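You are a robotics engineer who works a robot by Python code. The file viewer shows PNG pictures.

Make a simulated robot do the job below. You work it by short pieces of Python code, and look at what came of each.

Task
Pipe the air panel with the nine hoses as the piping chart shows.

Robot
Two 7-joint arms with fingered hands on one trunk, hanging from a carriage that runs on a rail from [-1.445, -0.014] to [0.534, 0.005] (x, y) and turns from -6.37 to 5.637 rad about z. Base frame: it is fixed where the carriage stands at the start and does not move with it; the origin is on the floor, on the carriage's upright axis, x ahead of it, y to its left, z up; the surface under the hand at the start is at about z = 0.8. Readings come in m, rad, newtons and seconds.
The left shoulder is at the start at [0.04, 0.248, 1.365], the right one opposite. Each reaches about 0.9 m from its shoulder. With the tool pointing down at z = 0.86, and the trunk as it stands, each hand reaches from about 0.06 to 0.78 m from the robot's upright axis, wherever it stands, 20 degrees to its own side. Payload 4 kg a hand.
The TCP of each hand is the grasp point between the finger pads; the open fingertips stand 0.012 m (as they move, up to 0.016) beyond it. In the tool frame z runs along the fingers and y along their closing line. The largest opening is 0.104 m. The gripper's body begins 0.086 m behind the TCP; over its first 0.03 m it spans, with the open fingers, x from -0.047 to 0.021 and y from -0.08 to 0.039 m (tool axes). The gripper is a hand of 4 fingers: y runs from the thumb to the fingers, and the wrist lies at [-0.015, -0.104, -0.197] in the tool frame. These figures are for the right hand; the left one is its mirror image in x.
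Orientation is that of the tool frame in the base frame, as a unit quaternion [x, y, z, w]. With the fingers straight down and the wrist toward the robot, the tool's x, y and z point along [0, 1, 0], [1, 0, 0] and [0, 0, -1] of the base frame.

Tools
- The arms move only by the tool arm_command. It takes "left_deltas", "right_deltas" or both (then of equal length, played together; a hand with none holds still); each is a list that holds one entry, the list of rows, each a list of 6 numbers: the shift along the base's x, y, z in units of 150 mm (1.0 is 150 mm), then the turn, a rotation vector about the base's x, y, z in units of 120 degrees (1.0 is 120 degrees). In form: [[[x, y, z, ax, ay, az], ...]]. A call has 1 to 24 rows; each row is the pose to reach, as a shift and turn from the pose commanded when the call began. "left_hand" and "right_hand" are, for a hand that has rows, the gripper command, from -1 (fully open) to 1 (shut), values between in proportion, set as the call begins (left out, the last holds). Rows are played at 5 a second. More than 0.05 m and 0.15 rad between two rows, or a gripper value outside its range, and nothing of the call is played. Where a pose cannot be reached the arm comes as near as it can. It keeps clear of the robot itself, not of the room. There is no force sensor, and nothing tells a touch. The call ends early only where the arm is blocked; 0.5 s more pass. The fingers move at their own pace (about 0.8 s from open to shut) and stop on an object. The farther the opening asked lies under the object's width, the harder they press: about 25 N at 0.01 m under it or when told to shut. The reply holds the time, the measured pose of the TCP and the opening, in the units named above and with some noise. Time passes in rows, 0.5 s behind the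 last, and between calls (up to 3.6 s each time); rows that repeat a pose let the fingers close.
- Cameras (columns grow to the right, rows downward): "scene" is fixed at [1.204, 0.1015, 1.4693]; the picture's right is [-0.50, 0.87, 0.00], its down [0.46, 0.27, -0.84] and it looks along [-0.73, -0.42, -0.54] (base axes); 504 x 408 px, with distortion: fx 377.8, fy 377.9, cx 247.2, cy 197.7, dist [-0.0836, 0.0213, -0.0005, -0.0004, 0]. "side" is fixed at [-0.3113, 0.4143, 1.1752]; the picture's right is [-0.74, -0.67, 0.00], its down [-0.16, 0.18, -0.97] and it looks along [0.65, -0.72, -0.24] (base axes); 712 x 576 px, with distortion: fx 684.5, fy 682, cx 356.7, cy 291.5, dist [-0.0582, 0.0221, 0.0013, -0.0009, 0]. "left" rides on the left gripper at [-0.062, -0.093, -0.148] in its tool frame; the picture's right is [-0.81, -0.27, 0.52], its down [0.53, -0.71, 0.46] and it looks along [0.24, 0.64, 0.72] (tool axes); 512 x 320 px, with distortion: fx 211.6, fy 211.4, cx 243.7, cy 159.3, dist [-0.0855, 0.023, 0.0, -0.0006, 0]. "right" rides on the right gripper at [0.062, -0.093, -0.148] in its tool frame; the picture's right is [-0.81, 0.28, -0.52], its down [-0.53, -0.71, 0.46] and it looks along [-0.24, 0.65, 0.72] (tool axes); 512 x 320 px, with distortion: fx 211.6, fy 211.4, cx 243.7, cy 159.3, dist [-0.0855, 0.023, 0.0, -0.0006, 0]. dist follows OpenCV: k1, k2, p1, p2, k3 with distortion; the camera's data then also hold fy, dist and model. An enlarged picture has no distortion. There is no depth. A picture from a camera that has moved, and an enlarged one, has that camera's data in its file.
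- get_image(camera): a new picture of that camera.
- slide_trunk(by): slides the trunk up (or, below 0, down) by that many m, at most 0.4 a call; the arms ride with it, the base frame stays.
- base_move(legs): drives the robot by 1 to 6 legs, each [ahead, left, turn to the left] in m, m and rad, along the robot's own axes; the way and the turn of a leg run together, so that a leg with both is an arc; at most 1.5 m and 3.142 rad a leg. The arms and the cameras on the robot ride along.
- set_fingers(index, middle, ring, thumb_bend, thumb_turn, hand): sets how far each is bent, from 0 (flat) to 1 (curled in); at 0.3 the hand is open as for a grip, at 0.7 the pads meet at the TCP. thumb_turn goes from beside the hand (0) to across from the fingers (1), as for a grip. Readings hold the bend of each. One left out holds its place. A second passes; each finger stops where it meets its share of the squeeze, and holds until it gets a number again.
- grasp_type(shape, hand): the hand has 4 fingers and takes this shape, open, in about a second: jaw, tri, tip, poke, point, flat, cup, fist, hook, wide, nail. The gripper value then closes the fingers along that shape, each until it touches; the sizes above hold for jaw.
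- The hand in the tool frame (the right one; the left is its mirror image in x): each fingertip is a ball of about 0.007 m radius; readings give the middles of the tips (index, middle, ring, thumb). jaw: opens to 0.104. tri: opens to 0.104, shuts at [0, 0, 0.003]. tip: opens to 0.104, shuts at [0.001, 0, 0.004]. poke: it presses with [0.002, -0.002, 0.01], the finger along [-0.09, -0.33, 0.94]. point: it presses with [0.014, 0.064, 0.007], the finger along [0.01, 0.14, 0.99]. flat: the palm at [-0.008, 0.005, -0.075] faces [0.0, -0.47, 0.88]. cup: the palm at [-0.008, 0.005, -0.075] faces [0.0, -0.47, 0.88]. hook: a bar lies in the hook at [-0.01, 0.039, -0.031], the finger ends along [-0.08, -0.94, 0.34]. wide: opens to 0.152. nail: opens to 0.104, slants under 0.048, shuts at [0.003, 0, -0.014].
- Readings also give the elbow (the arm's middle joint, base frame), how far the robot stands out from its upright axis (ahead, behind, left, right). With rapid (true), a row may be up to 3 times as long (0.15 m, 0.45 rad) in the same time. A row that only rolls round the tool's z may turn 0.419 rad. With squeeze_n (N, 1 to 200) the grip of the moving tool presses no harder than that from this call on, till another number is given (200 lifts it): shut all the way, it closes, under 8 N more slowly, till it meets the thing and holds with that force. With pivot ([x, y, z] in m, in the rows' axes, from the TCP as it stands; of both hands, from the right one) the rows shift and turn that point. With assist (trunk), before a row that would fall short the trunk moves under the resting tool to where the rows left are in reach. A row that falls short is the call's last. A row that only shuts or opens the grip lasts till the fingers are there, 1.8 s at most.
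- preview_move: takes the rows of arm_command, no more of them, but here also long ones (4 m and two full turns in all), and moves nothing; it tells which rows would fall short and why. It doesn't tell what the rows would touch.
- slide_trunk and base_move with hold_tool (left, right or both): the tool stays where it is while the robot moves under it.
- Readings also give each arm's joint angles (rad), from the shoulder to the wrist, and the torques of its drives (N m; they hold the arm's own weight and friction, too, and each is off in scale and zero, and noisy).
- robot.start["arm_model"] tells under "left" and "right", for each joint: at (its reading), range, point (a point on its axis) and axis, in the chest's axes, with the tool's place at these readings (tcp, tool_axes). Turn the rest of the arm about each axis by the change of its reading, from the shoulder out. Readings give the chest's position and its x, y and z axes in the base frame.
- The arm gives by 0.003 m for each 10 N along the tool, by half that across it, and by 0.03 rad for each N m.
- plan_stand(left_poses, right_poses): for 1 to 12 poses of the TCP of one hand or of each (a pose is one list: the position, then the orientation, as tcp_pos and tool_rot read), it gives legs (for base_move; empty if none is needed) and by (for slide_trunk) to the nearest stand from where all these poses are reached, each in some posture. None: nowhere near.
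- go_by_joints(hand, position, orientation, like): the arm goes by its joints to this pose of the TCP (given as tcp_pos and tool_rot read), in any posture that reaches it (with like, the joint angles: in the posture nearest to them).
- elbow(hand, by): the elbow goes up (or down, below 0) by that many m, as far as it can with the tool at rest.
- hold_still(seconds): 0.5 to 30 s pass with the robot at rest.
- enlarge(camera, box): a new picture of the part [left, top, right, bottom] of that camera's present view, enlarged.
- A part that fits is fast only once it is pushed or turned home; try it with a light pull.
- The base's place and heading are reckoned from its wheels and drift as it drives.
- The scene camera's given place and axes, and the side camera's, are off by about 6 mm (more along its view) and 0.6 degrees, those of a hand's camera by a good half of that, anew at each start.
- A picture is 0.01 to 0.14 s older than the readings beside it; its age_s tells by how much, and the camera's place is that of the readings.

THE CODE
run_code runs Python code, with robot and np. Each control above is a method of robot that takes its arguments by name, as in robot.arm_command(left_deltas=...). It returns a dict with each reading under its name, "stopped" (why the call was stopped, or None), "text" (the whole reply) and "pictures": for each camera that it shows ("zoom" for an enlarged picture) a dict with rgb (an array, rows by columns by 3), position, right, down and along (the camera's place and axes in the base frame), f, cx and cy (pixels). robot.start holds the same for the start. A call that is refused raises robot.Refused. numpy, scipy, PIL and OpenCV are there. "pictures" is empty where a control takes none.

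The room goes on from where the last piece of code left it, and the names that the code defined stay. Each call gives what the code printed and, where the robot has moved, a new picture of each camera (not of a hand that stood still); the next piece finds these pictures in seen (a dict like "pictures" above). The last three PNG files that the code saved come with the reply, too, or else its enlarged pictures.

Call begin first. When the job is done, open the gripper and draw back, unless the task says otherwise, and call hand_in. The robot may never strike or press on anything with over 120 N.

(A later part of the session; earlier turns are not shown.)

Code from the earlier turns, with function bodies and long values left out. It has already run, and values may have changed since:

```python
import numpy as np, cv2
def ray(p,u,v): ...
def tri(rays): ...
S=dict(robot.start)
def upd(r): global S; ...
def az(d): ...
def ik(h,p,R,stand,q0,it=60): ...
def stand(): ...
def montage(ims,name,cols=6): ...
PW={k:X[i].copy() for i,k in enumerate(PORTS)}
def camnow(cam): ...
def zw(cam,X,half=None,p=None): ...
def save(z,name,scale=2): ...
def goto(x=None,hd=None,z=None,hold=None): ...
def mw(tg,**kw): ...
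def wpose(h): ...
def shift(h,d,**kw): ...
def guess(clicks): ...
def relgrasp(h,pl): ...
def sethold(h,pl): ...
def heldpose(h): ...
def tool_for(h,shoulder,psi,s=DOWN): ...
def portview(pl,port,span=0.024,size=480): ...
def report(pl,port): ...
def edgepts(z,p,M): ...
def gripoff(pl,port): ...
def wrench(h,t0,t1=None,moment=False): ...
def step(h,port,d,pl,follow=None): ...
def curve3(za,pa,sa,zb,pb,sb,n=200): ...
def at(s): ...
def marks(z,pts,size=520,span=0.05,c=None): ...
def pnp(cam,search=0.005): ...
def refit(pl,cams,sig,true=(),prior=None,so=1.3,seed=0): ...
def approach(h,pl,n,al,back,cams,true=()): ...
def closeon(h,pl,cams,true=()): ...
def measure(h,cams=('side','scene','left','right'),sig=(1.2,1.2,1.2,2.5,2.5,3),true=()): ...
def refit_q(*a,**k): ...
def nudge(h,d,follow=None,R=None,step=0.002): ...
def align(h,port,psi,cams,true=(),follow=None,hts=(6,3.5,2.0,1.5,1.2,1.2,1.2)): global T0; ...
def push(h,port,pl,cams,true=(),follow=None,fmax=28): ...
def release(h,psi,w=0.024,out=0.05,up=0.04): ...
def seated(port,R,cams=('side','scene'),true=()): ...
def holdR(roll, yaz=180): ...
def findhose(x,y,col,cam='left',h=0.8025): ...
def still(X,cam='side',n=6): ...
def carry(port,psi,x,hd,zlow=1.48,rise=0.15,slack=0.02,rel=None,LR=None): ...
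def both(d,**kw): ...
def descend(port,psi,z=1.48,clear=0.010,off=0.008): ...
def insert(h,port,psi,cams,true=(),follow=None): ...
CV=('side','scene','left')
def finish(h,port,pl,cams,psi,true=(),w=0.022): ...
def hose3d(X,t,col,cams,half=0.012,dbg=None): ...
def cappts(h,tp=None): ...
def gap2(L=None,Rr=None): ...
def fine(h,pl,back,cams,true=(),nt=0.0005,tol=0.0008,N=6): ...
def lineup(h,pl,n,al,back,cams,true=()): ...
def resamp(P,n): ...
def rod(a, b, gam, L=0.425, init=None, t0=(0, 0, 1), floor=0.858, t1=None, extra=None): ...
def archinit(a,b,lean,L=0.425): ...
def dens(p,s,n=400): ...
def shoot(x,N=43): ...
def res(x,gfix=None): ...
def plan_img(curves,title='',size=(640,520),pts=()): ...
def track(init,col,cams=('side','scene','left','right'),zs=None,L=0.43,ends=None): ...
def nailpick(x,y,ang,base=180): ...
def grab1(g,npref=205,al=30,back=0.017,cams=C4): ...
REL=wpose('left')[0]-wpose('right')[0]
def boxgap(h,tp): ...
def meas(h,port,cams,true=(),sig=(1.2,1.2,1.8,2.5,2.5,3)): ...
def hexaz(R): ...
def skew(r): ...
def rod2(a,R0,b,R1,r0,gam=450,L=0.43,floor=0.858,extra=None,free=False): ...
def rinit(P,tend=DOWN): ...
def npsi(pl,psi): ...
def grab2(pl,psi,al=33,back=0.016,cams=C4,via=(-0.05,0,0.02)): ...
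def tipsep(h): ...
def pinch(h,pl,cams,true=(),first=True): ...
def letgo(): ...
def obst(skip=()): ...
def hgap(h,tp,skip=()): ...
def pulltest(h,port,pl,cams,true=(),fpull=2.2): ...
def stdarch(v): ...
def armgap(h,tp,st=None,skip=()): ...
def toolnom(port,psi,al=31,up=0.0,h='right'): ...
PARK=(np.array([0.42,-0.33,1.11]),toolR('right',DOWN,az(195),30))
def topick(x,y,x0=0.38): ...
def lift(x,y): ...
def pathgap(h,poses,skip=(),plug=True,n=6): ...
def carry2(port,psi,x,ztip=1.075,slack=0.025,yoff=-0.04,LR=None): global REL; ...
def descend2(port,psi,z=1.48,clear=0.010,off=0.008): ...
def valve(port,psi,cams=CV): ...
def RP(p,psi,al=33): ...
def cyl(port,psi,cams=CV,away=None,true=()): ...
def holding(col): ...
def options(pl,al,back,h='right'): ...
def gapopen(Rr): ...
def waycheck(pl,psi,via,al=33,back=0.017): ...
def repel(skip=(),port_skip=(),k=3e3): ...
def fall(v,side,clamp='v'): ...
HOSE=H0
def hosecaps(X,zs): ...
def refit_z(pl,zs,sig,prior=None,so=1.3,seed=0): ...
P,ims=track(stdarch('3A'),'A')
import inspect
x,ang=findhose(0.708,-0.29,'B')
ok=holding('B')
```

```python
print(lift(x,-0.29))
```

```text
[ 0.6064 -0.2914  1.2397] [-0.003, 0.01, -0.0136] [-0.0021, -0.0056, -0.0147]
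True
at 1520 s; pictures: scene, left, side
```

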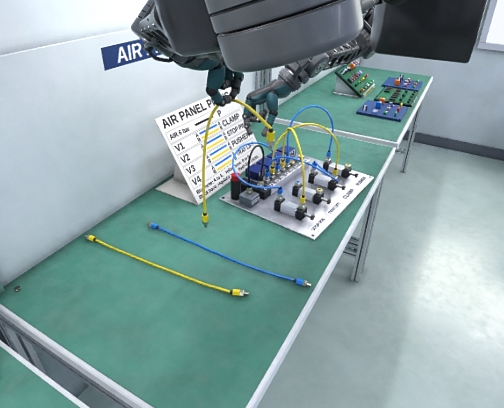

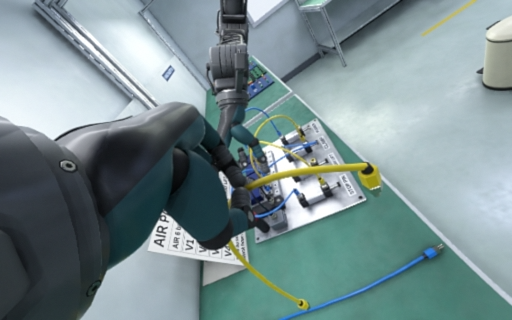

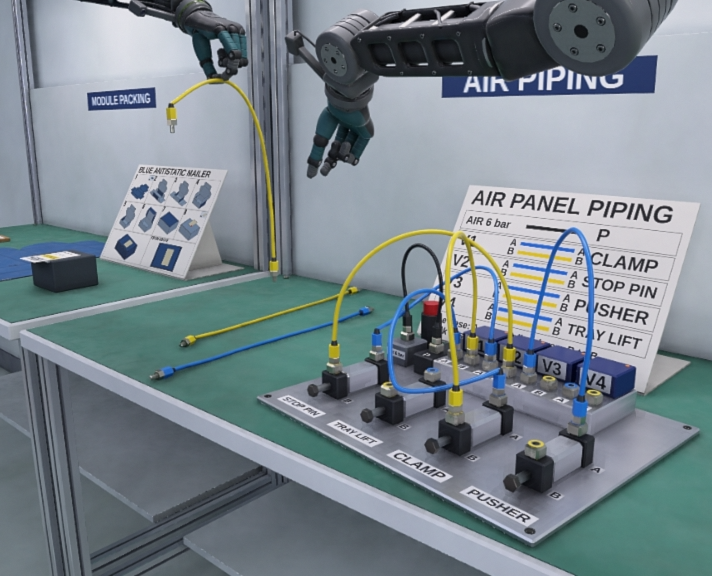

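```python
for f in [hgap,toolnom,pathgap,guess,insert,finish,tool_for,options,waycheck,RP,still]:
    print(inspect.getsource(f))
for psi in range(180,250,10):
    print(psi,[hgap('right',toolnom('3B',psi,up=u)) for u in (0,0.012,0.03,0.06)])
g=guess({'side':((274,261),(275,286)),'scene':((205,213),(205,228)),'left':((301,301),(309,310))});print(g)
```

```text
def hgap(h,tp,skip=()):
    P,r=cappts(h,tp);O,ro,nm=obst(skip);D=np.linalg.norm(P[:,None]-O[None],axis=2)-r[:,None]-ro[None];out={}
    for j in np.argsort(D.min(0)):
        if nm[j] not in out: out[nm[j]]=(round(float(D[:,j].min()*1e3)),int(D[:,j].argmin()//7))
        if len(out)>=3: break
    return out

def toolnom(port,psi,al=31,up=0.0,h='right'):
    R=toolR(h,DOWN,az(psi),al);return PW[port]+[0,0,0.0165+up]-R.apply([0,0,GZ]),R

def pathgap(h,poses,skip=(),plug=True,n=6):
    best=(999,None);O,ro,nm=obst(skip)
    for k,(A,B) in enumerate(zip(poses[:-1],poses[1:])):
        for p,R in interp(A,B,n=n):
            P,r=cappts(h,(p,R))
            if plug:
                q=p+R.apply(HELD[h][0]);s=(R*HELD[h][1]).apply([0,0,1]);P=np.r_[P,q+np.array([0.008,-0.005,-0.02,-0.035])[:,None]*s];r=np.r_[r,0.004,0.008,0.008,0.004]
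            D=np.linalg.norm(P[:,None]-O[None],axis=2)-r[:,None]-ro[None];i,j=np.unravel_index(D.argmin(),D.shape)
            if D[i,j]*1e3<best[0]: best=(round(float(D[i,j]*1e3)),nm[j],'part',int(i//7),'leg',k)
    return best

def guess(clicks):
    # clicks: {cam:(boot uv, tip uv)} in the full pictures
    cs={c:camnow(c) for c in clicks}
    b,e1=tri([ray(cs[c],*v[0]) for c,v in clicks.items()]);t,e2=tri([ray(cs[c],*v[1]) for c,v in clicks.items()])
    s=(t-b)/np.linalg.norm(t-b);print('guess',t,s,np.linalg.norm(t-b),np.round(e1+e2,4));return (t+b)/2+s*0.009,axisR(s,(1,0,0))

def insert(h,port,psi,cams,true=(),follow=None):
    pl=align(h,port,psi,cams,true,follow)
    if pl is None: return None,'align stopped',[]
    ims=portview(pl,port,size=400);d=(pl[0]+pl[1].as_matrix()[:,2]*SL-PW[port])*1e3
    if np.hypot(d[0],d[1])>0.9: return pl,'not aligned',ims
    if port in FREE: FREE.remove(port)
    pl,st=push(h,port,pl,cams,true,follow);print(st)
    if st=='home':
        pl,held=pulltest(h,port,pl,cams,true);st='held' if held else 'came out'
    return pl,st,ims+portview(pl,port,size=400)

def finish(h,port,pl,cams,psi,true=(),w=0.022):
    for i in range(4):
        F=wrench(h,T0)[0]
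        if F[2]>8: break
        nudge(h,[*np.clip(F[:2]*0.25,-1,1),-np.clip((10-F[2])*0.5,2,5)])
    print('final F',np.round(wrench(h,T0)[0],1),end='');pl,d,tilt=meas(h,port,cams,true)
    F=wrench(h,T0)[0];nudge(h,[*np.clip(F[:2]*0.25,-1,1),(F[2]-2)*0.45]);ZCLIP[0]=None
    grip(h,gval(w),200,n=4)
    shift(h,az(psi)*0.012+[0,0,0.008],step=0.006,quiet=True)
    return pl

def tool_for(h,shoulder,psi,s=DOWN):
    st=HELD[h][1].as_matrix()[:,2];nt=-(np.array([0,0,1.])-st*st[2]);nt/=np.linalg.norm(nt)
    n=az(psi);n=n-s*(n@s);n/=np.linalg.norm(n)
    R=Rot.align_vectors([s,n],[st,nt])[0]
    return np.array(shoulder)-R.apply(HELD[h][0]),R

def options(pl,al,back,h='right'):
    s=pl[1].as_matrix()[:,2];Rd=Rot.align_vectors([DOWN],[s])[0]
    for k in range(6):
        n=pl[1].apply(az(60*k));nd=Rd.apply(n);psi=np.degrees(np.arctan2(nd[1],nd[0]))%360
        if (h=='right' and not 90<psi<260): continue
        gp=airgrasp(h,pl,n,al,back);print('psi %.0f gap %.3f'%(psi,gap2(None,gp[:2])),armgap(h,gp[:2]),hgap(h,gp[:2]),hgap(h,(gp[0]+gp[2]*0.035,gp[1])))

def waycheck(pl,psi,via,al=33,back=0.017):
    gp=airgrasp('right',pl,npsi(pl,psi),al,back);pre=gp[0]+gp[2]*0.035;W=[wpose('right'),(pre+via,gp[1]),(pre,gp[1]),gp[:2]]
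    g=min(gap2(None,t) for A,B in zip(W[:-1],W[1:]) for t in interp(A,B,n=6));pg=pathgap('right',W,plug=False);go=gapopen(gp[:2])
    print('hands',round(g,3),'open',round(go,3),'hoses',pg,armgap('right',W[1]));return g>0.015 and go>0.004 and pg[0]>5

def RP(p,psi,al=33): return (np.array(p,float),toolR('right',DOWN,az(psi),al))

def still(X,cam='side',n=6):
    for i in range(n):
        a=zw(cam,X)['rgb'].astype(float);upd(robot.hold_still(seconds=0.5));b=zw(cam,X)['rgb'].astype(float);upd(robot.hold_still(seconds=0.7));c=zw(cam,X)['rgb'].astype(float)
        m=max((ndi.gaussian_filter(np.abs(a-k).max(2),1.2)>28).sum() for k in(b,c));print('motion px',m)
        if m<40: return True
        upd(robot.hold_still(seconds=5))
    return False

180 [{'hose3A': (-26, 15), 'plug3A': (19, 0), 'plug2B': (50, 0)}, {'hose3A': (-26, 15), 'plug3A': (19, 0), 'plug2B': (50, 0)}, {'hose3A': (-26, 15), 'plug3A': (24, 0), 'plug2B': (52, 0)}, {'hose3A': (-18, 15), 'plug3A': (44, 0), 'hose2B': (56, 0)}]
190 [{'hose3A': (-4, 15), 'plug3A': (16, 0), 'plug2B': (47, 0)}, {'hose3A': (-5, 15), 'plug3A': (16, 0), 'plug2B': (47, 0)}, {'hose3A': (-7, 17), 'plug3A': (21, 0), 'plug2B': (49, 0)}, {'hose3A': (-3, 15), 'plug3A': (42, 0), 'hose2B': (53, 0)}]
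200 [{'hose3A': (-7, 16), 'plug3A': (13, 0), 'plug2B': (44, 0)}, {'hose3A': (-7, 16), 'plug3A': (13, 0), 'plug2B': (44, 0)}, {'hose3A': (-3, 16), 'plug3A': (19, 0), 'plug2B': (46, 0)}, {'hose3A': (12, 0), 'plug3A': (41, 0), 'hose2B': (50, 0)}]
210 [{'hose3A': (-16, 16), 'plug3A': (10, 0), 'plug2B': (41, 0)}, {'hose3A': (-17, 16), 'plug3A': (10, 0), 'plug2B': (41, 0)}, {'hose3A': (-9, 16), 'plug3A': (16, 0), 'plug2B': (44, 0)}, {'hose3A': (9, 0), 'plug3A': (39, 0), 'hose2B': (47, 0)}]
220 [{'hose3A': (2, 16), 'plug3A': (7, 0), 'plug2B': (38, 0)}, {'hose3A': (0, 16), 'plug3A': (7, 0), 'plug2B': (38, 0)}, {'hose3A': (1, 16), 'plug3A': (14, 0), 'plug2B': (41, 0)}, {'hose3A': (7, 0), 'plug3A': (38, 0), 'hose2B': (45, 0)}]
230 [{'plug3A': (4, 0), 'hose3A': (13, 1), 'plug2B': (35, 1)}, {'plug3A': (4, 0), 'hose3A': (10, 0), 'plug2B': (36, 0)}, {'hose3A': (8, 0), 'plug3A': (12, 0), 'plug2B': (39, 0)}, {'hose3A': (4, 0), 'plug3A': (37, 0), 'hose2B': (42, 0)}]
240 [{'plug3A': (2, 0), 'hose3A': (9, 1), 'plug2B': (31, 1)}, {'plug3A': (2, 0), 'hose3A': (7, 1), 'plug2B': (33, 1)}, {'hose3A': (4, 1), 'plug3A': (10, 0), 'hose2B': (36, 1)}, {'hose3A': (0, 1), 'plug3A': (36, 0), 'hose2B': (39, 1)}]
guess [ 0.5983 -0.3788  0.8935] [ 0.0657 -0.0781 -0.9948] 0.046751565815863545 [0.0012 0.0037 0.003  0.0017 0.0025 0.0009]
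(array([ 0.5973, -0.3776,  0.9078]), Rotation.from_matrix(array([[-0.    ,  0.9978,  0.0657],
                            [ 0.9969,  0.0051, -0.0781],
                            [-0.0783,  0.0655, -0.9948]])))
at 1520 s; pictures: none, as the robot has not moved
```

```python
pl,ok=grab1(g,npref=212)
```

```text
motion px 42
motion px 0
plug [ 0.5985 -0.377   0.9125] axis [-0.0014 -0.0049 -1.    ] [('side', 28.1, [0.1, 0.0]), ('scene', 31.3, [-0.2, 0.1]), ('right', 26.5, [0.1, 1.4]), ('left', 28.9, [1.4, -2.6])]
psi 183.82261025432507
right [ 0.23  0.04 -1.14  1.32 -0.35 -0.74  1.59] err 0.0 margin 0.44 elbow [ 0.17 -0.14  1.19]
right at [ 0.563  -0.3781  0.9298] err mm [ 0.4  1.5 -2.2] deg [ 0.13  0.   -0.19] open 0.0219
plug [ 0.5981 -0.3771  0.9119] axis [-0.0008 -0.0087 -1.    ] [('side', 15.3, [-0.0, -0.0]), ('scene', 31.1, [-0.1, 0.0]), ('right', 23.1, [-0.0, 0.4]), ('left', 28.1, [1.5, -2.6])]
plug [ 0.5986 -0.377   0.9122] axis [ 0.0055 -0.0037 -1.    ] [('side', 11.6, [-0.1, -0.1]), ('scene', 31.1, [-0.0, 0.0]), ('right', 24.2, [0.9, 0.5]), ('left', 26.6, [1.6, -2.6])]
plug [ 0.5987 -0.3771  0.9121] axis [-0.0042 -0.0082 -1.    ] [('side', 18.8, [0.0, -0.0]), ('scene', 31.5, [-0.0, 0.0]), ('right', 12.8, [-0.6, 1.8]), ('left', 26.4, [1.4, -3.2])]
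pinch centre rel. shoulder: back 19.0 n 1.8 y 3.2 | alpha 30.4 skew 0.3 roll -0.9
cmd [ 0.6  1.7 -1. ] moved [ 0.   3.3 -1.7]
pinch centre rel. shoulder: back 17.1 n 1.2 y -0.6 | alpha 30.6 skew 0.2 roll -0.9
right open 0.0108 [[0.0012, 0.0132, 0.0048], [0.0003, -0.012, 0.0033]] dev [ 0.1 -0.2  0.3]
right open 0.0093 [[0.0013, 0.0119, 0.0036], [-0.0004, -0.0109, 0.0026]] dev [0. 0. 0.]
right open 0.0084 [[0.0013, 0.0119, 0.0036], [-0.0007, -0.0113, 0.0034]] dev [0. 0. 0.]
plug [ 0.5973 -0.3798  0.9125] axis [-0.0249 -0.0354 -0.9991] [('side', 16.9, [-0.0, -0.0]), ('scene', 18.9, [0.0, 0.0]), ('right', 6.0, [-0.4, 0.9]), ('left', 5.8, [0.3, -0.2])]
pinch centre rel. shoulder: back 16.6 n -0.5 y -2.7 | alpha 31.8 skew 1.8 roll 7.8
OK
at 1539 s; pictures: scene, right, side, a.png
```

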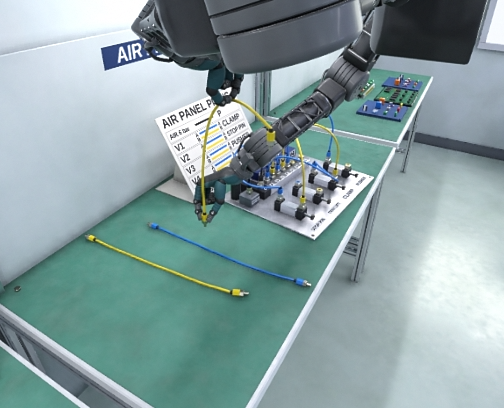

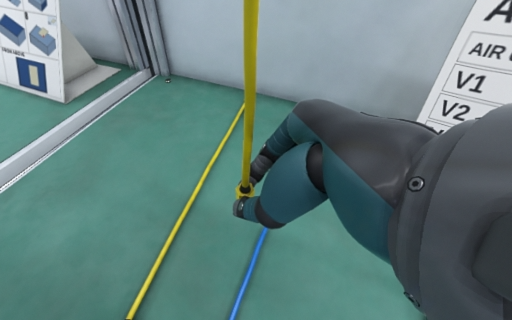

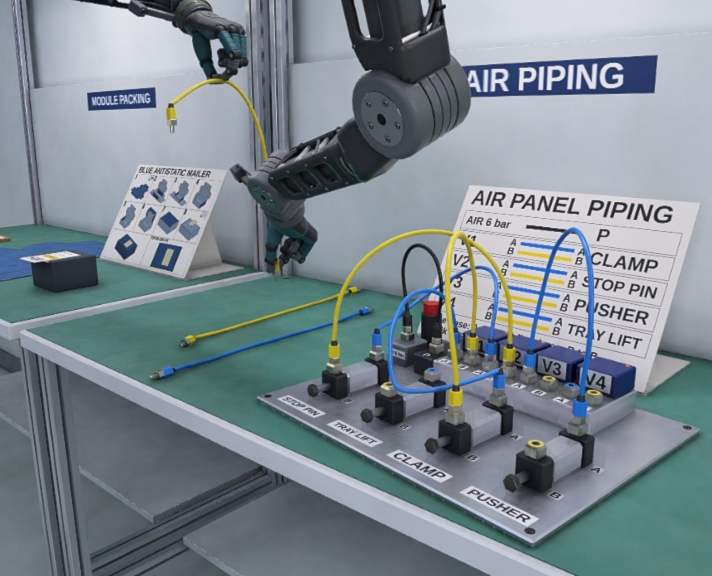

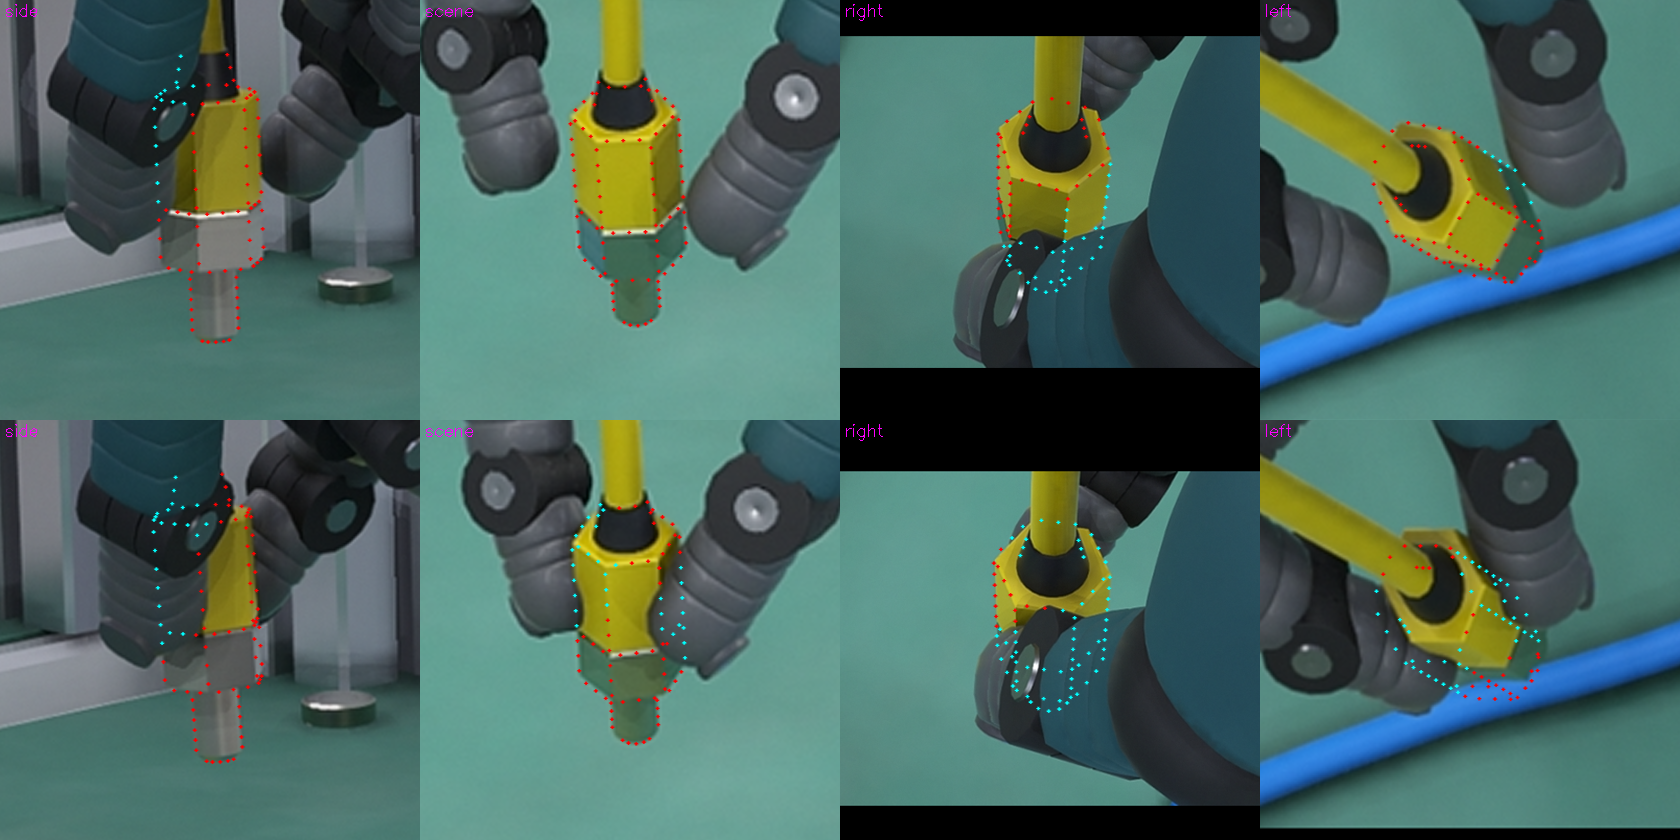

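```python
print(HOSE['3A'][::3].round(3))
for psi in (215,222,228):
    t=tool_for('right',PW['3B']+[0,0,0.012],psi)
    print(psi,hgap('right',t),armgap('right',t))
    for off in [(-0.02,-0.02),(-0.03,-0.03),(-0.015,-0.03),(-0.03,-0.015),(-0.04,-0.04)]:
        o=np.array([*off,0])
        W=[(t[0]+o+[0,0,0.22],t[1]),(t[0]+o+[0,0,0.07],t[1]),(t[0]+o*0.4+[0,0,0.035],t[1]),(t[0]+[0,0,0.01],t[1])]
        print('  ',off,[pathgap('right',W[i:i+2],n=12)[:4] for i in range(3)])
```

```text
[[ 0.093 -0.381  0.888]
 [ 0.087 -0.387  0.942]
 [ 0.077 -0.386  0.994]
 [ 0.055 -0.369  1.039]
 [ 0.019 -0.335  1.057]
 [-0.013 -0.296  1.041]
 [-0.031 -0.272  0.997]
 [-0.034 -0.267  0.943]
 [-0.029 -0.27   0.89 ]]
215 {'hose3A': (-12, 16), 'plug3A': (11, 0), 'plug2B': (44, 0)} ('err 0.000 margin 1.19 forearm 47 hose3A', [0.4, 1.1, -1.4, 1.2, -0.3, 0.6, 1.7])
   (-0.02, -0.02) [(16, 'hose3A', 'part', 3), (14, 'hose3A', 'part', 16), (-11, 'hose3A', 'part', 16)]
   (-0.03, -0.03) [(30, 'hose3A', 'part', 3), (17, 'hose3A', 'part', 16), (-11, 'hose3A', 'part', 16)]
   (-0.015, -0.03) [(20, 'hose3A', 'part', 3), (13, 'hose3A', 'part', 16), (-11, 'hose3A', 'part', 16)]
   (-0.03, -0.015) [(19, 'hose3A', 'part', 3), (16, 'hose3A', 'part', 16), (-11, 'hose3A', 'part', 16)]
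   (-0.04, -0.04) [(45, 'hose3A', 'part', 3), (21, 'hose3A', 'part', 16), (-11, 'hose3A', 'part', 16)]
222 {'hose3A': (0, 16), 'plug3A': (10, 0), 'plug2B': (43, 0)} ('err 0.000 margin 1.13 forearm 56 hose3A', [0.4, 1.1, -1.4, 1.2, -0.4, 0.7, 1.8])
   (-0.02, -0.02) [(18, 'hose3A', 'part', 3), (21, 'hose3A', 'part', 16), (-1, 'hose3A', 'part', 16)]
   (-0.03, -0.03) [(32, 'hose3A', 'part', 3), (25, 'hose3A', 'part', 16), (-1, 'hose3A', 'part', 16)]
   (-0.015, -0.03) [(22, 'hose3A', 'part', 3), (20, 'hose3A', 'part', 0), (-1, 'hose3A', 'part', 16)]
   (-0.03, -0.015) [(21, 'hose3A', 'part', 3), (23, 'hose3A', 'part', 16), (-1, 'hose3A', 'part', 16)]
   (-0.04, -0.04) [(46, 'hose3A', 'part', 3), (29, 'hose3A', 'part', 16), (-1, 'hose3A', 'part', 16)]
228 {'hose3A': (9, 16), 'plug3A': (10, 0), 'plug2B': (42, 0)} ('err 0.000 margin 1.07 forearm 62 hose3A', [0.5, 1.0, -1.3, 1.1, -0.5, 0.8, 1.8])
   (-0.02, -0.02) [(20, 'hose3A', 'part', 18), (20, 'hose3A', 'part', 0), (9, 'hose3A', 'part', 16)]
   (-0.03, -0.03) [(34, 'hose3A', 'part', 18), (25, 'hose3A', 'part', 0), (9, 'hose3A', 'part', 16)]
   (-0.015, -0.03) [(24, 'hose3A', 'part', 3), (19, 'hose3A', 'part', 0), (9, 'hose3A', 'part', 16)]
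   (-0.03, -0.015) [(22, 'hose3A', 'part', 18), (23, 'hose3A', 'part', 1), (9, 'hose3A', 'part', 16)]
   (-0.04, -0.04) [(48, 'hose3A', 'part', 18), (30, 'hose3A', 'part', 0), (9, 'hose3A', 'part', 16)]
at 1539 s; pictures: none, as the robot has not moved
```

```python
cs={c:camnow(c) for c in('side','scene')}
for a,b in [((469,184),(154,118)),((699,203),(232,88))]:
    print(tri([ray(cs['side'],*a),ray(cs['scene'],*b)]))
t=tool_for('right',PW['3B']+[0,0,0.012],228)
for xs in(-0.04,0.0,0.05):
    q,e,m,P=ik('right',t[0]+[-0.025,-0.025,0.07],t[1],(xs,-85,1.48),S['right_joint angles']);print(xs,e,m,np.round(q,1),np.round(P[3],3),np.round(P[5],3))
    q,e,m,P=ik('right',t[0],t[1],(xs,-85,1.48),S['right_joint angles']);print(xs,e,m,np.round(q,1),np.round(P[3],3),np.round(P[5],3))
P,r=cappts('right',t);print(P.min(0),P.max(0))
print(stand(),wpose('left')[0],wpose('right')[0])
```

```text
(array([ 0.4028, -0.6995,  1.0668]), [0.001212736307089913, 0.0012127363070903584])
(array([-0.0163, -0.6793,  1.0625]), [0.002197551253932587, 0.002197551253932544])
-0.04 1.4220500840710912e-16 0.9137611832174737 [ 0.5  0.5 -1.2  1.5  1.2 -0.6  0.2] [-0.403 -0.235  1.231] [-0.12  -0.413  1.117]
-0.04 1.0150635151401608e-11 0.6032393348989418 [ 0.9  0.4 -2.   1.3  1.3 -0.1  0.5] [-0.349 -0.312  1.281] [-0.095 -0.388  1.047]
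0.0 3.739378657370875e-15 0.33918406917869115 [ 1.3  0.5 -2.2  1.6  1.2 -0.   0.8] [-0.357 -0.347  1.371] [-0.12  -0.413  1.117]
0.0 2.8177377798042847e-16 0.4507471314278213 [ 1.   0.4 -2.1  1.4  0.7  0.   1.1] [-0.327 -0.324  1.305] [-0.095 -0.388  1.047]
0.05 0.0 0.29906833018858325 [ 1.3  0.6 -2.3  1.6  0.4  0.1  1.6] [-0.34  -0.335  1.382] [-0.12  -0.413  1.117]
0.05 4.247062235875724e-16 0.44082005343117325 [ 1.   0.5 -2.1  1.4  0.3  0.1  1.5] [-0.314 -0.315  1.314] [-0.095 -0.388  1.047]
[-0.0948 -0.4456  0.8816] [ 0.069  -0.3267  1.0584]
(0.3869, np.float64(-84.7848226532174), 1.4987) [ 0.6062 -0.2912  1.2396] [ 0.596  -0.376   0.9314]
at 1539 s; pictures: none, as the robot has not moved
```

```python
def carry3(port,psi,x,off,ztip=1.09,slack=0.025,yoff=-0.04,LR=None):
    global REL
    REL=wpose('left')[0]-wpose('right')[0]-[0,0,slack]
    shift('left',[0,0,-slack],step=0.01,quiet=True);goto(z=1.635)
    t=tool_for('right',PW[port]+[0,0,0.012],psi);pr=wpose('right')[0];ztool=ztip+(t[0][2]-PW[port][2]);xs=stand()[0]
    p=np.array([min(pr[0],xs+t[0][0]-x+0.05),t[0][1]+yoff,ztool])
    if not mw({'right':(p,t[1]),'left':(p+REL,wpose('left')[1] if LR is None else LR)},step=0.012,rstep=0.05,quiet=True): return False
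    pg=pathgap('right',[(p,t[1]),(p+[x-xs,0,0],t[1])],n=30);print('along',pg)
    if pg[0]<5: return False
    goto(x,-85)
    p=np.r_[t[0][:2]+off,ztool]
    return mw({'right':(p,t[1]),'left':(p+REL,wpose('left')[1])},step=0.012,rstep=0.05,hold=1)
print(carry3('3B',228,-0.04,np.array([-0.025,-0.025])));print(REL)
```

```text
stand [  0.3864 -84.7848   1.6353] [0.3881, 0.001, -1.476]
along (84, 'hose3A', 'part', 18, 'leg', 0)
stand [ -0.0361 -84.7848   1.6357] [-0.0354, -0.0027, -1.484]
right at [ 0.0343 -0.3994  1.1213] err mm [1.1 1.6 0.7] deg [-0.18  0.05 -0.19] open 0.0079
left at [ 0.0442 -0.3164  1.4036] err mm [ 0.8 -0.2 -0.2] deg [0. 0. 0.] open 0.0002
True
[0.0102 0.0848 0.2832]
at 1553 s; pictures: scene, right, left, side
```

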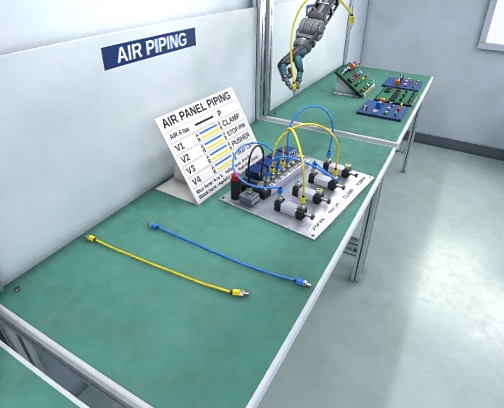

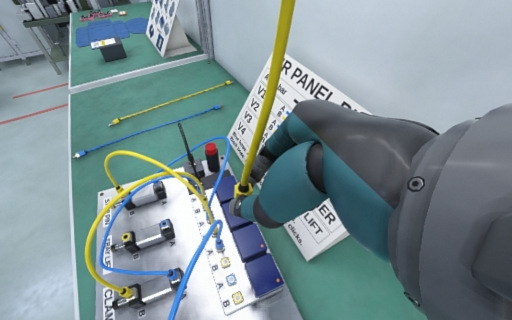

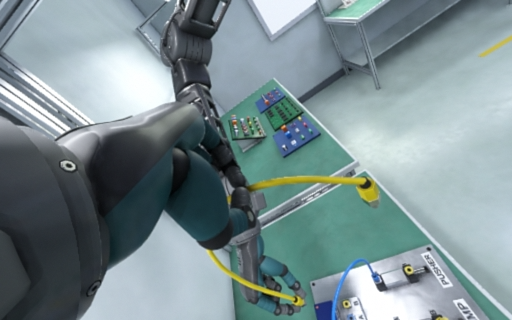

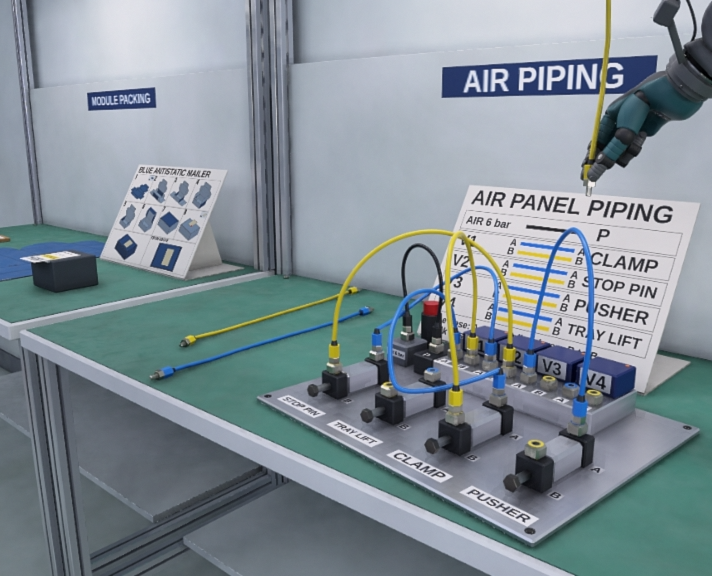

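```python
REL=np.array([-0.015,0.07,0.285])
pr,Rr=wpose('right');print(gap2((pr+REL,wpose('left')[1]),(pr,Rr)))
mw({'left':(pr+REL,wpose('left')[1])},step=0.01,quiet=True)
goto(z=1.48)
def descend3(port,psi,off,clear=0.010):
    t=tool_for('right',PW[port]+[0,0,0.012+clear],psi);o=np.r_[off,0]
    for d,stp in[(o+[0,0,0.05],0.012),(o*0.4+[0,0,0.02],0.010),(o*0,0.006)]:
        if not mw({'right':(t[0]+d,t[1]),'left':(t[0]+d+REL,wpose('left')[1])},step=stp,quiet=stp>0.007,hold=1 if stp<0.007 else 0): return None
    pl=measure('right',sig=(2,2,2,3,3,4));report(pl,port);montage(portview(pl,port,size=420),'a.png',4);return pl
pl=descend3('3B',228,np.array([-0.025,-0.025]))
```

```text
0.12071419301151749
stand [ -0.0365 -84.7905   1.4795] [-0.0359, -0.0027, -1.484]
right at [ 0.0583 -0.3743  0.8937] err mm [ 0.1  1.7 -0.4] deg [ 0.06  0.03 -0.15] open 0.0075
left at [ 0.0433 -0.3067  1.1785] err mm [ 0.1 -0.7 -0.6] deg [0. 0. 0.] open 0.0002
plug [ 0.0597 -0.3755  0.8756] axis [ 0.0242  0.0154 -0.9996] [('side', 16.2, [0.1, -0.0]), ('scene', 19.9, [-0.0, 0.1]), ('right', 2.4, [-0.6, -0.4])]
== tip-port mm x -0.87 y 1.65 z 10.07 | tilt x 1.4 y 0.9 deg | shoulder gap 22.06
at 1563 s; pictures: scene, right, left, side, a.png
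```

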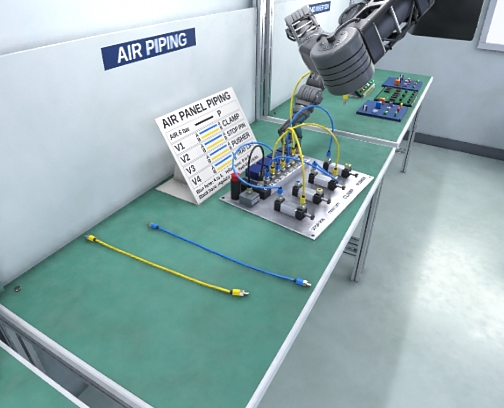

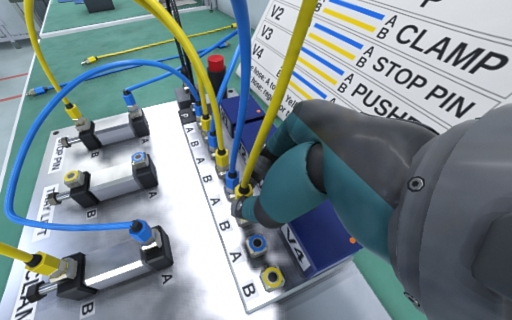

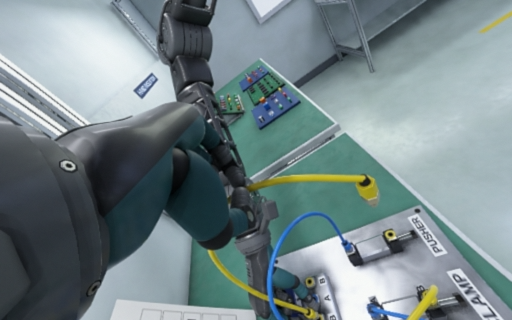

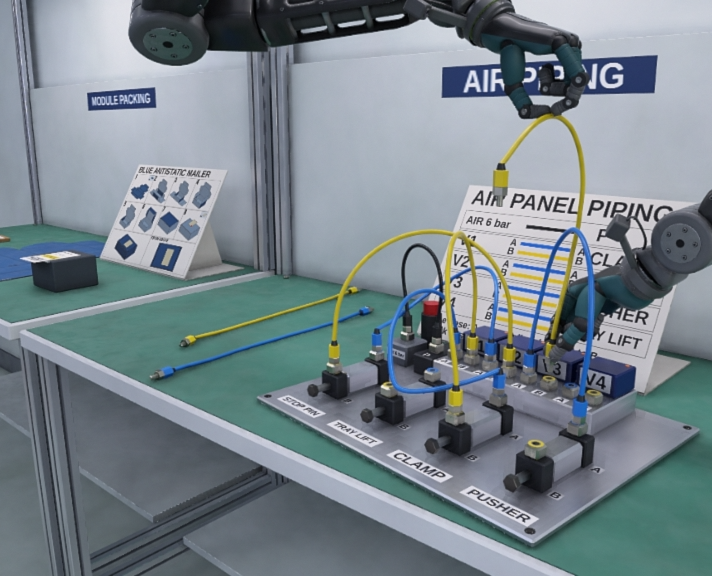

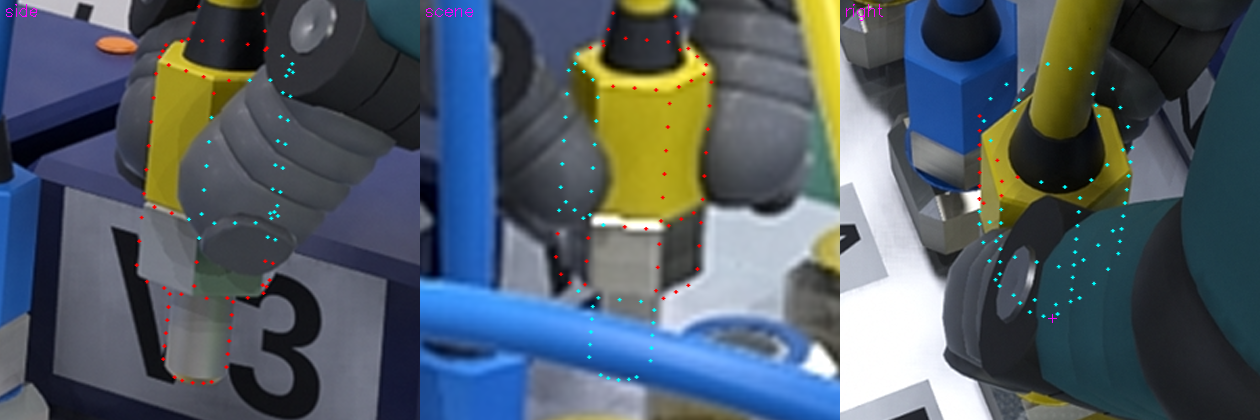

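```python
def valve(port,psi,cams=CV,away=195):
    pl,st,ims=insert('right',port,psi,cams,(),'left');print(st)
    if st=='held':
        pl=finish('right',port,pl,cams,psi)
        shift('right',az(away)*0.035+[0,0,0.03],step=0.012,quiet=True)
        shift('right',az(away-5)*0.04+[0,0,0.05],step=0.02,quiet=True)
        q=seated(port,pl[1],('side','scene','right'));ims+=[cv2.resize(i,(400,400)) for i in q[2][:3]]
    montage(ims,'a.png',3);return pl,st
print(CV)
pl,st=valve('3B',228,away=220)
```

```text
('side', 'scene', 'left')
   tip  0.30  1.06   6.53 tilt -1.0  1.4  [('side', 17.1, [-0.0, 0.0]), ('scene', 14.3, [0.0, -0.0])]
   tip -0.61 -0.72   3.76 tilt  0.6 -0.3  [('side', 18.5, [-0.0, 0.1]), ('scene', 11.9, [-0.0, -0.1])]
   tip -0.69  0.34   2.74 tilt  0.3  0.4  [('side', 18.4, [-0.0, 0.0]), ('scene', 11.5, [-0.0, -0.0])]
   tip -0.02 -0.43   2.19 tilt  0.2  1.0  [('side', 18.5, [-0.0, 0.1]), ('scene', 10.6, [-0.0, -0.1])]
cmd [ 0.   0.3 -4. ] moved [ 1.5  1.6 -3.1] F [-0.6  0.9  1.3]   tip -0.06  0.18  -1.80 tilt -0.3  1.4  [('side', 15.5, [-0.1, 0.1]), ('scene', 12.5, [-0.0, -0.2])]
cmd [ 0.  -0.1 -2.5] moved [ 1.1 -1.6 -2.9] F [-2.9  2.4  5.9]   tip -0.15  0.11  -3.83 tilt -1.2  1.0  [('side', 15.8, [-0.1, 0.1]), ('scene', 11.8, [-0.0, -0.1])]
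cmd [-0.3  0.3 -3. ] moved [-1.   1.2 -1.4] F [-4.3  2.8  8.3]   tip  0.07 -0.43  -6.23 tilt -1.0 -0.0  [('side', 16.7, [-0.0, -0.0]), ('scene', 10.7, [-0.0, 0.0])]
cmd [-0.4  0.3 -3. ] moved [ 1.7 -0.6 -0.7] F [-1.6  1.4  8.9]   tip -0.01 -0.14  -7.41 tilt -1.4 -0.9  [('side', 14.7, [-0.0, 0.1]), ('scene', 10.5, [-0.0, -0.1])]
cmd [-0.5 -0.2 -3. ] moved [-2.   0.7 -1.6] F [-1.4  1.6 12. ]   tip -0.19  0.40  -7.81 tilt -1.7  0.6  [('side', 14.0, [-0.1, 0.1]), ('scene', 11.4, [-0.0, -0.1])]
cmd [-0.5 -0.1 -3. ] moved [ 0.1 -0.6 -3.8] F [-3.4  2.3 12.4]   tip -0.21  0.80 -10.97 tilt -0.5  1.9  [('side', 13.4, [0.0, -0.0]), ('scene', 14.8, [0.1, 0.0])]
cmd [-0.   0.1 -3. ] moved [-0.2 -0.9 -1.3] F [-3.6  2.2 14.5]   tip -0.44  0.09 -11.92 tilt -1.4  0.6  [('side', 14.6, [-0.0, 0.1]), ('scene', 15.3, [-0.0, -0.1])]
home
seat F [-3.9  2.6 18.4]   tip -0.43  0.52 -11.98 tilt -1.3  1.5  [('side', 14.4, [-0.0, 0.1]), ('scene', 15.1, [0.0, -0.1])]
up 6.0 F [-0.5  0.9  6.7]; up 3.9 F [1.9 0.2 0.3]; up 1.4 F [ 2.  -0.4 -2.6]; up 1.1 F [ 1.8 -0.8 -4.3]; 
   tip -0.07  0.24 -11.67 tilt  1.5  0.0  [('side', 14.2, [0.0, 0.0]), ('scene', 14.4, [0.0, -0.0])]
   tip -0.31  0.39 -11.69 tilt -0.8  1.5  [('side', 14.1, [-0.0, 0.1]), ('scene', 13.7, [-0.0, -0.1])]
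reseat F [-1.3  0.8  4.8] HELD
held
final F [-1.2  0.9  9.5]   tip -0.47  0.43 -12.03 tilt -1.9  1.5  [('side', 14.4, [0.0, -0.0]), ('scene', 11.4, [0.0, 0.0])]
right open 0.0229 [[-0.0003, 0.0189, 0.004], [-0.0004, -0.0195, 0.0031]] dev [-1.3 -0.7 -1.6]
3B gap -0.04 plug [ 0.0608 -0.3771  0.8535] axis [-0.0098  0.0088 -0.9999] [('side', 29.5, [-0.0, 0.1]), ('scene', 17.8, [-0.0, -0.1]), ('right', 21.9, [-0.3, 0.3])]
at 1593 s; pictures: scene, right, left, side, a.png
```

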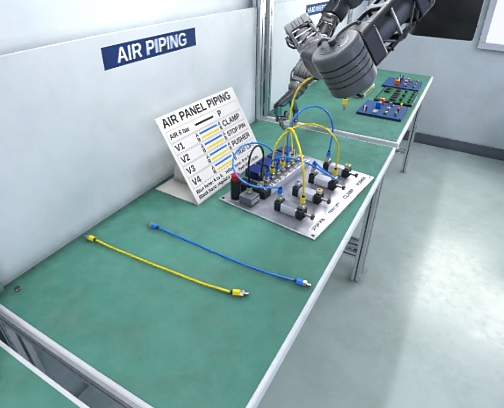

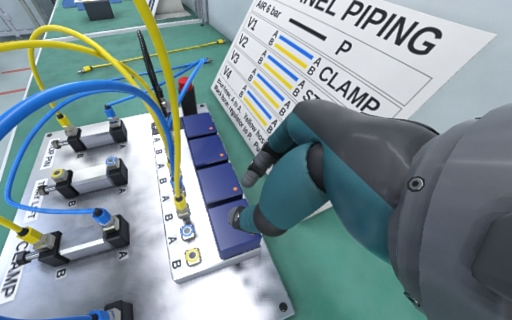

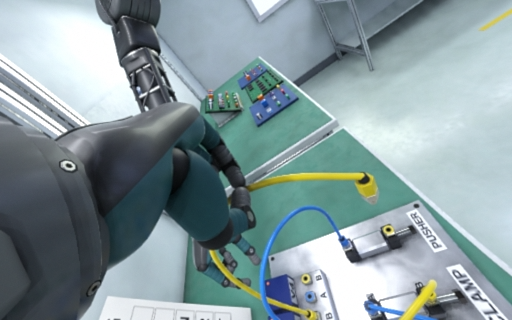

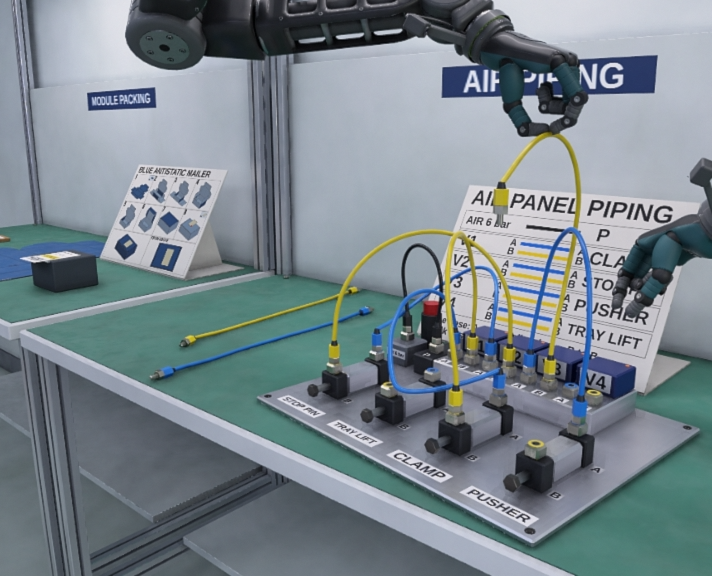

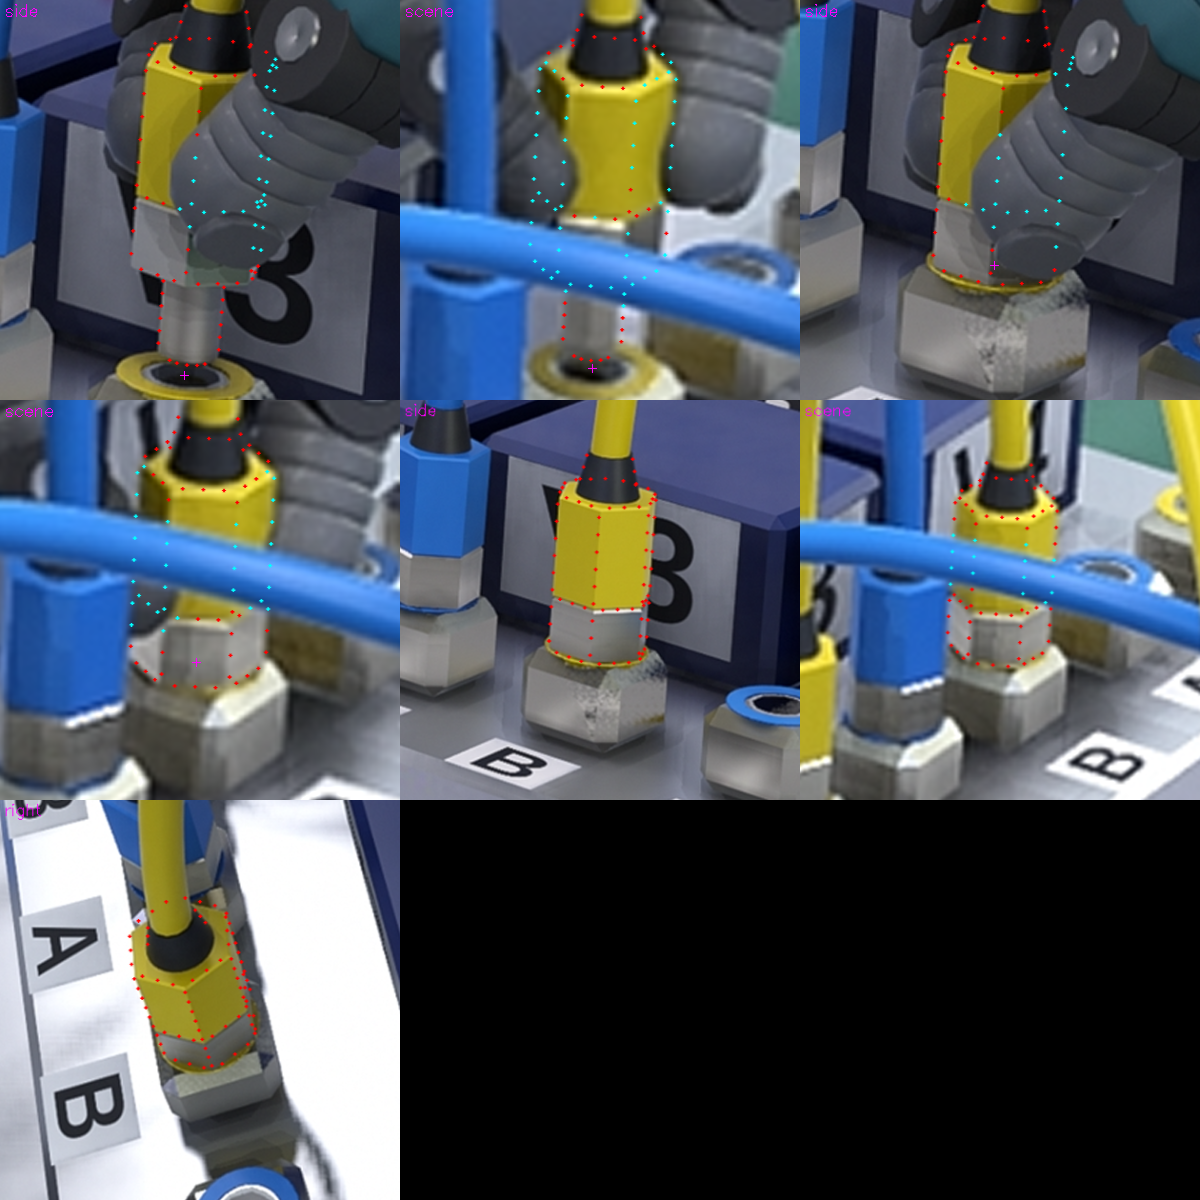

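```python
for psi in range(130,200,10):
    print(psi,[hgap('right',toolnom('PB',psi,up=u)) for u in (0,0.08)],armgap('right',toolnom('PB',psi),(-0.036,-85,1.48))[0])
W=[wpose('right'),RP((-0.09,-0.44,1.05),220),RP((-0.14,-0.36,1.13),195),RP((-0.12,-0.23,1.14),175)]
print(pathgap('right',W,plug=False,n=10),[round(gap2(None,w),3) for w in W])
print(wpose('left')[0],stand())
```

```text
130 [{'plugPA': (52, 0), 'hose3A': (57, 1), 'plugCB': (83, 3)}, {'hose3A': (54, 0), 'plugPA': (81, 0), 'hose1B': (94, 3)}] err 0.000 margin 0.46 forearm 166 hose1B
140 [{'plugPA': (49, 1), 'hose3A': (53, 1), 'plugCB': (86, 3)}, {'hose3A': (49, 1), 'plugPA': (79, 0), 'hose1B': (97, 3)}] err 0.000 margin 0.56 forearm 181 hose1B
150 [{'plugPA': (45, 1), 'hose3A': (48, 2), 'plugCB': (89, 3)}, {'hose3A': (46, 1), 'plugPA': (78, 0), 'hose1B': (100, 3)}] err 0.000 margin 0.66 forearm 185 hose3A
160 [{'plugPA': (41, 1), 'hose3A': (43, 2), 'plugCB': (92, 3)}, {'hose3A': (42, 2), 'plugPA': (77, 0), 'hose1B': (103, 3)}] err 0.000 margin 0.67 forearm 180 hose3A
170 [{'hose3A': (38, 2), 'plugPA': (39, 1), 'plugCB': (96, 3)}, {'hose3A': (38, 2), 'plugPA': (77, 0), 'hose1B': (107, 3)}] err 0.000 margin 0.69 forearm 173 hose3A
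180 [{'plugPA': (34, 8), 'hose3A': (34, 2), 'plugCB': (94, 0)}, {'hose3A': (33, 8), 'plugPA': (77, 0), 'hose1B': (106, 0)}] err 0.000 margin 0.71 forearm 165 hose3A
190 [{'hose3A': (28, 12), 'plugPA': (28, 8), 'plugCB': (90, 0)}, {'hose3A': (28, 8), 'plugPA': (78, 0), 'hose1B': (102, 0)}] err 0.000 margin 0.70 forearm 156 hose3A
(93, 'hose3A', 'part', 0, 'leg', 0) [np.float64(0.124), np.float64(0.177), np.float64(0.162), np.float64(0.146)]
[ 0.0432 -0.3065  1.1599] (-0.0365, np.float64(-84.79052833745834), 1.4794)
at 1593 s; pictures: none, as the robot has not moved
```

```python
for w in W[1:]:
    if not mw({'right':w},step=0.025,rstep=0.1,quiet=True): break
mw({'left':(np.array([0.05,-0.295,1.152]),holdR(20,192))},step=0.01,rstep=0.04,hold=1)
goto(z=1.54,hold='left')
upd(robot.hold_still(seconds=5));print(wpose('left')[0],wpose('right')[0])
```

```text
!! SHORT/STOPPED None [('right hand out of reach, approached as far as the arm can', 'row 2 (row 2: joint 4 at its end (1 is at the shoulder); short by 0.015 m and 0.035 rad)')]
right missing [ 13.5 101.2   9.3] [0.84, 1.377, -1.635, 2.51, 0.113, -0.62, 1.824]
left at [ 0.0492 -0.2944  1.1514] err mm [-1.5  0.9 -0.2] deg [-0.09  0.05  0.13] open 0.0002
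stand [ -0.0369 -84.7905   1.5413] [-0.0359, -0.0027, -1.484]
[ 0.0486 -0.2951  1.1526] [-0.1337 -0.3308  1.1913]
at 1605 s; pictures: scene, right, left, side
```

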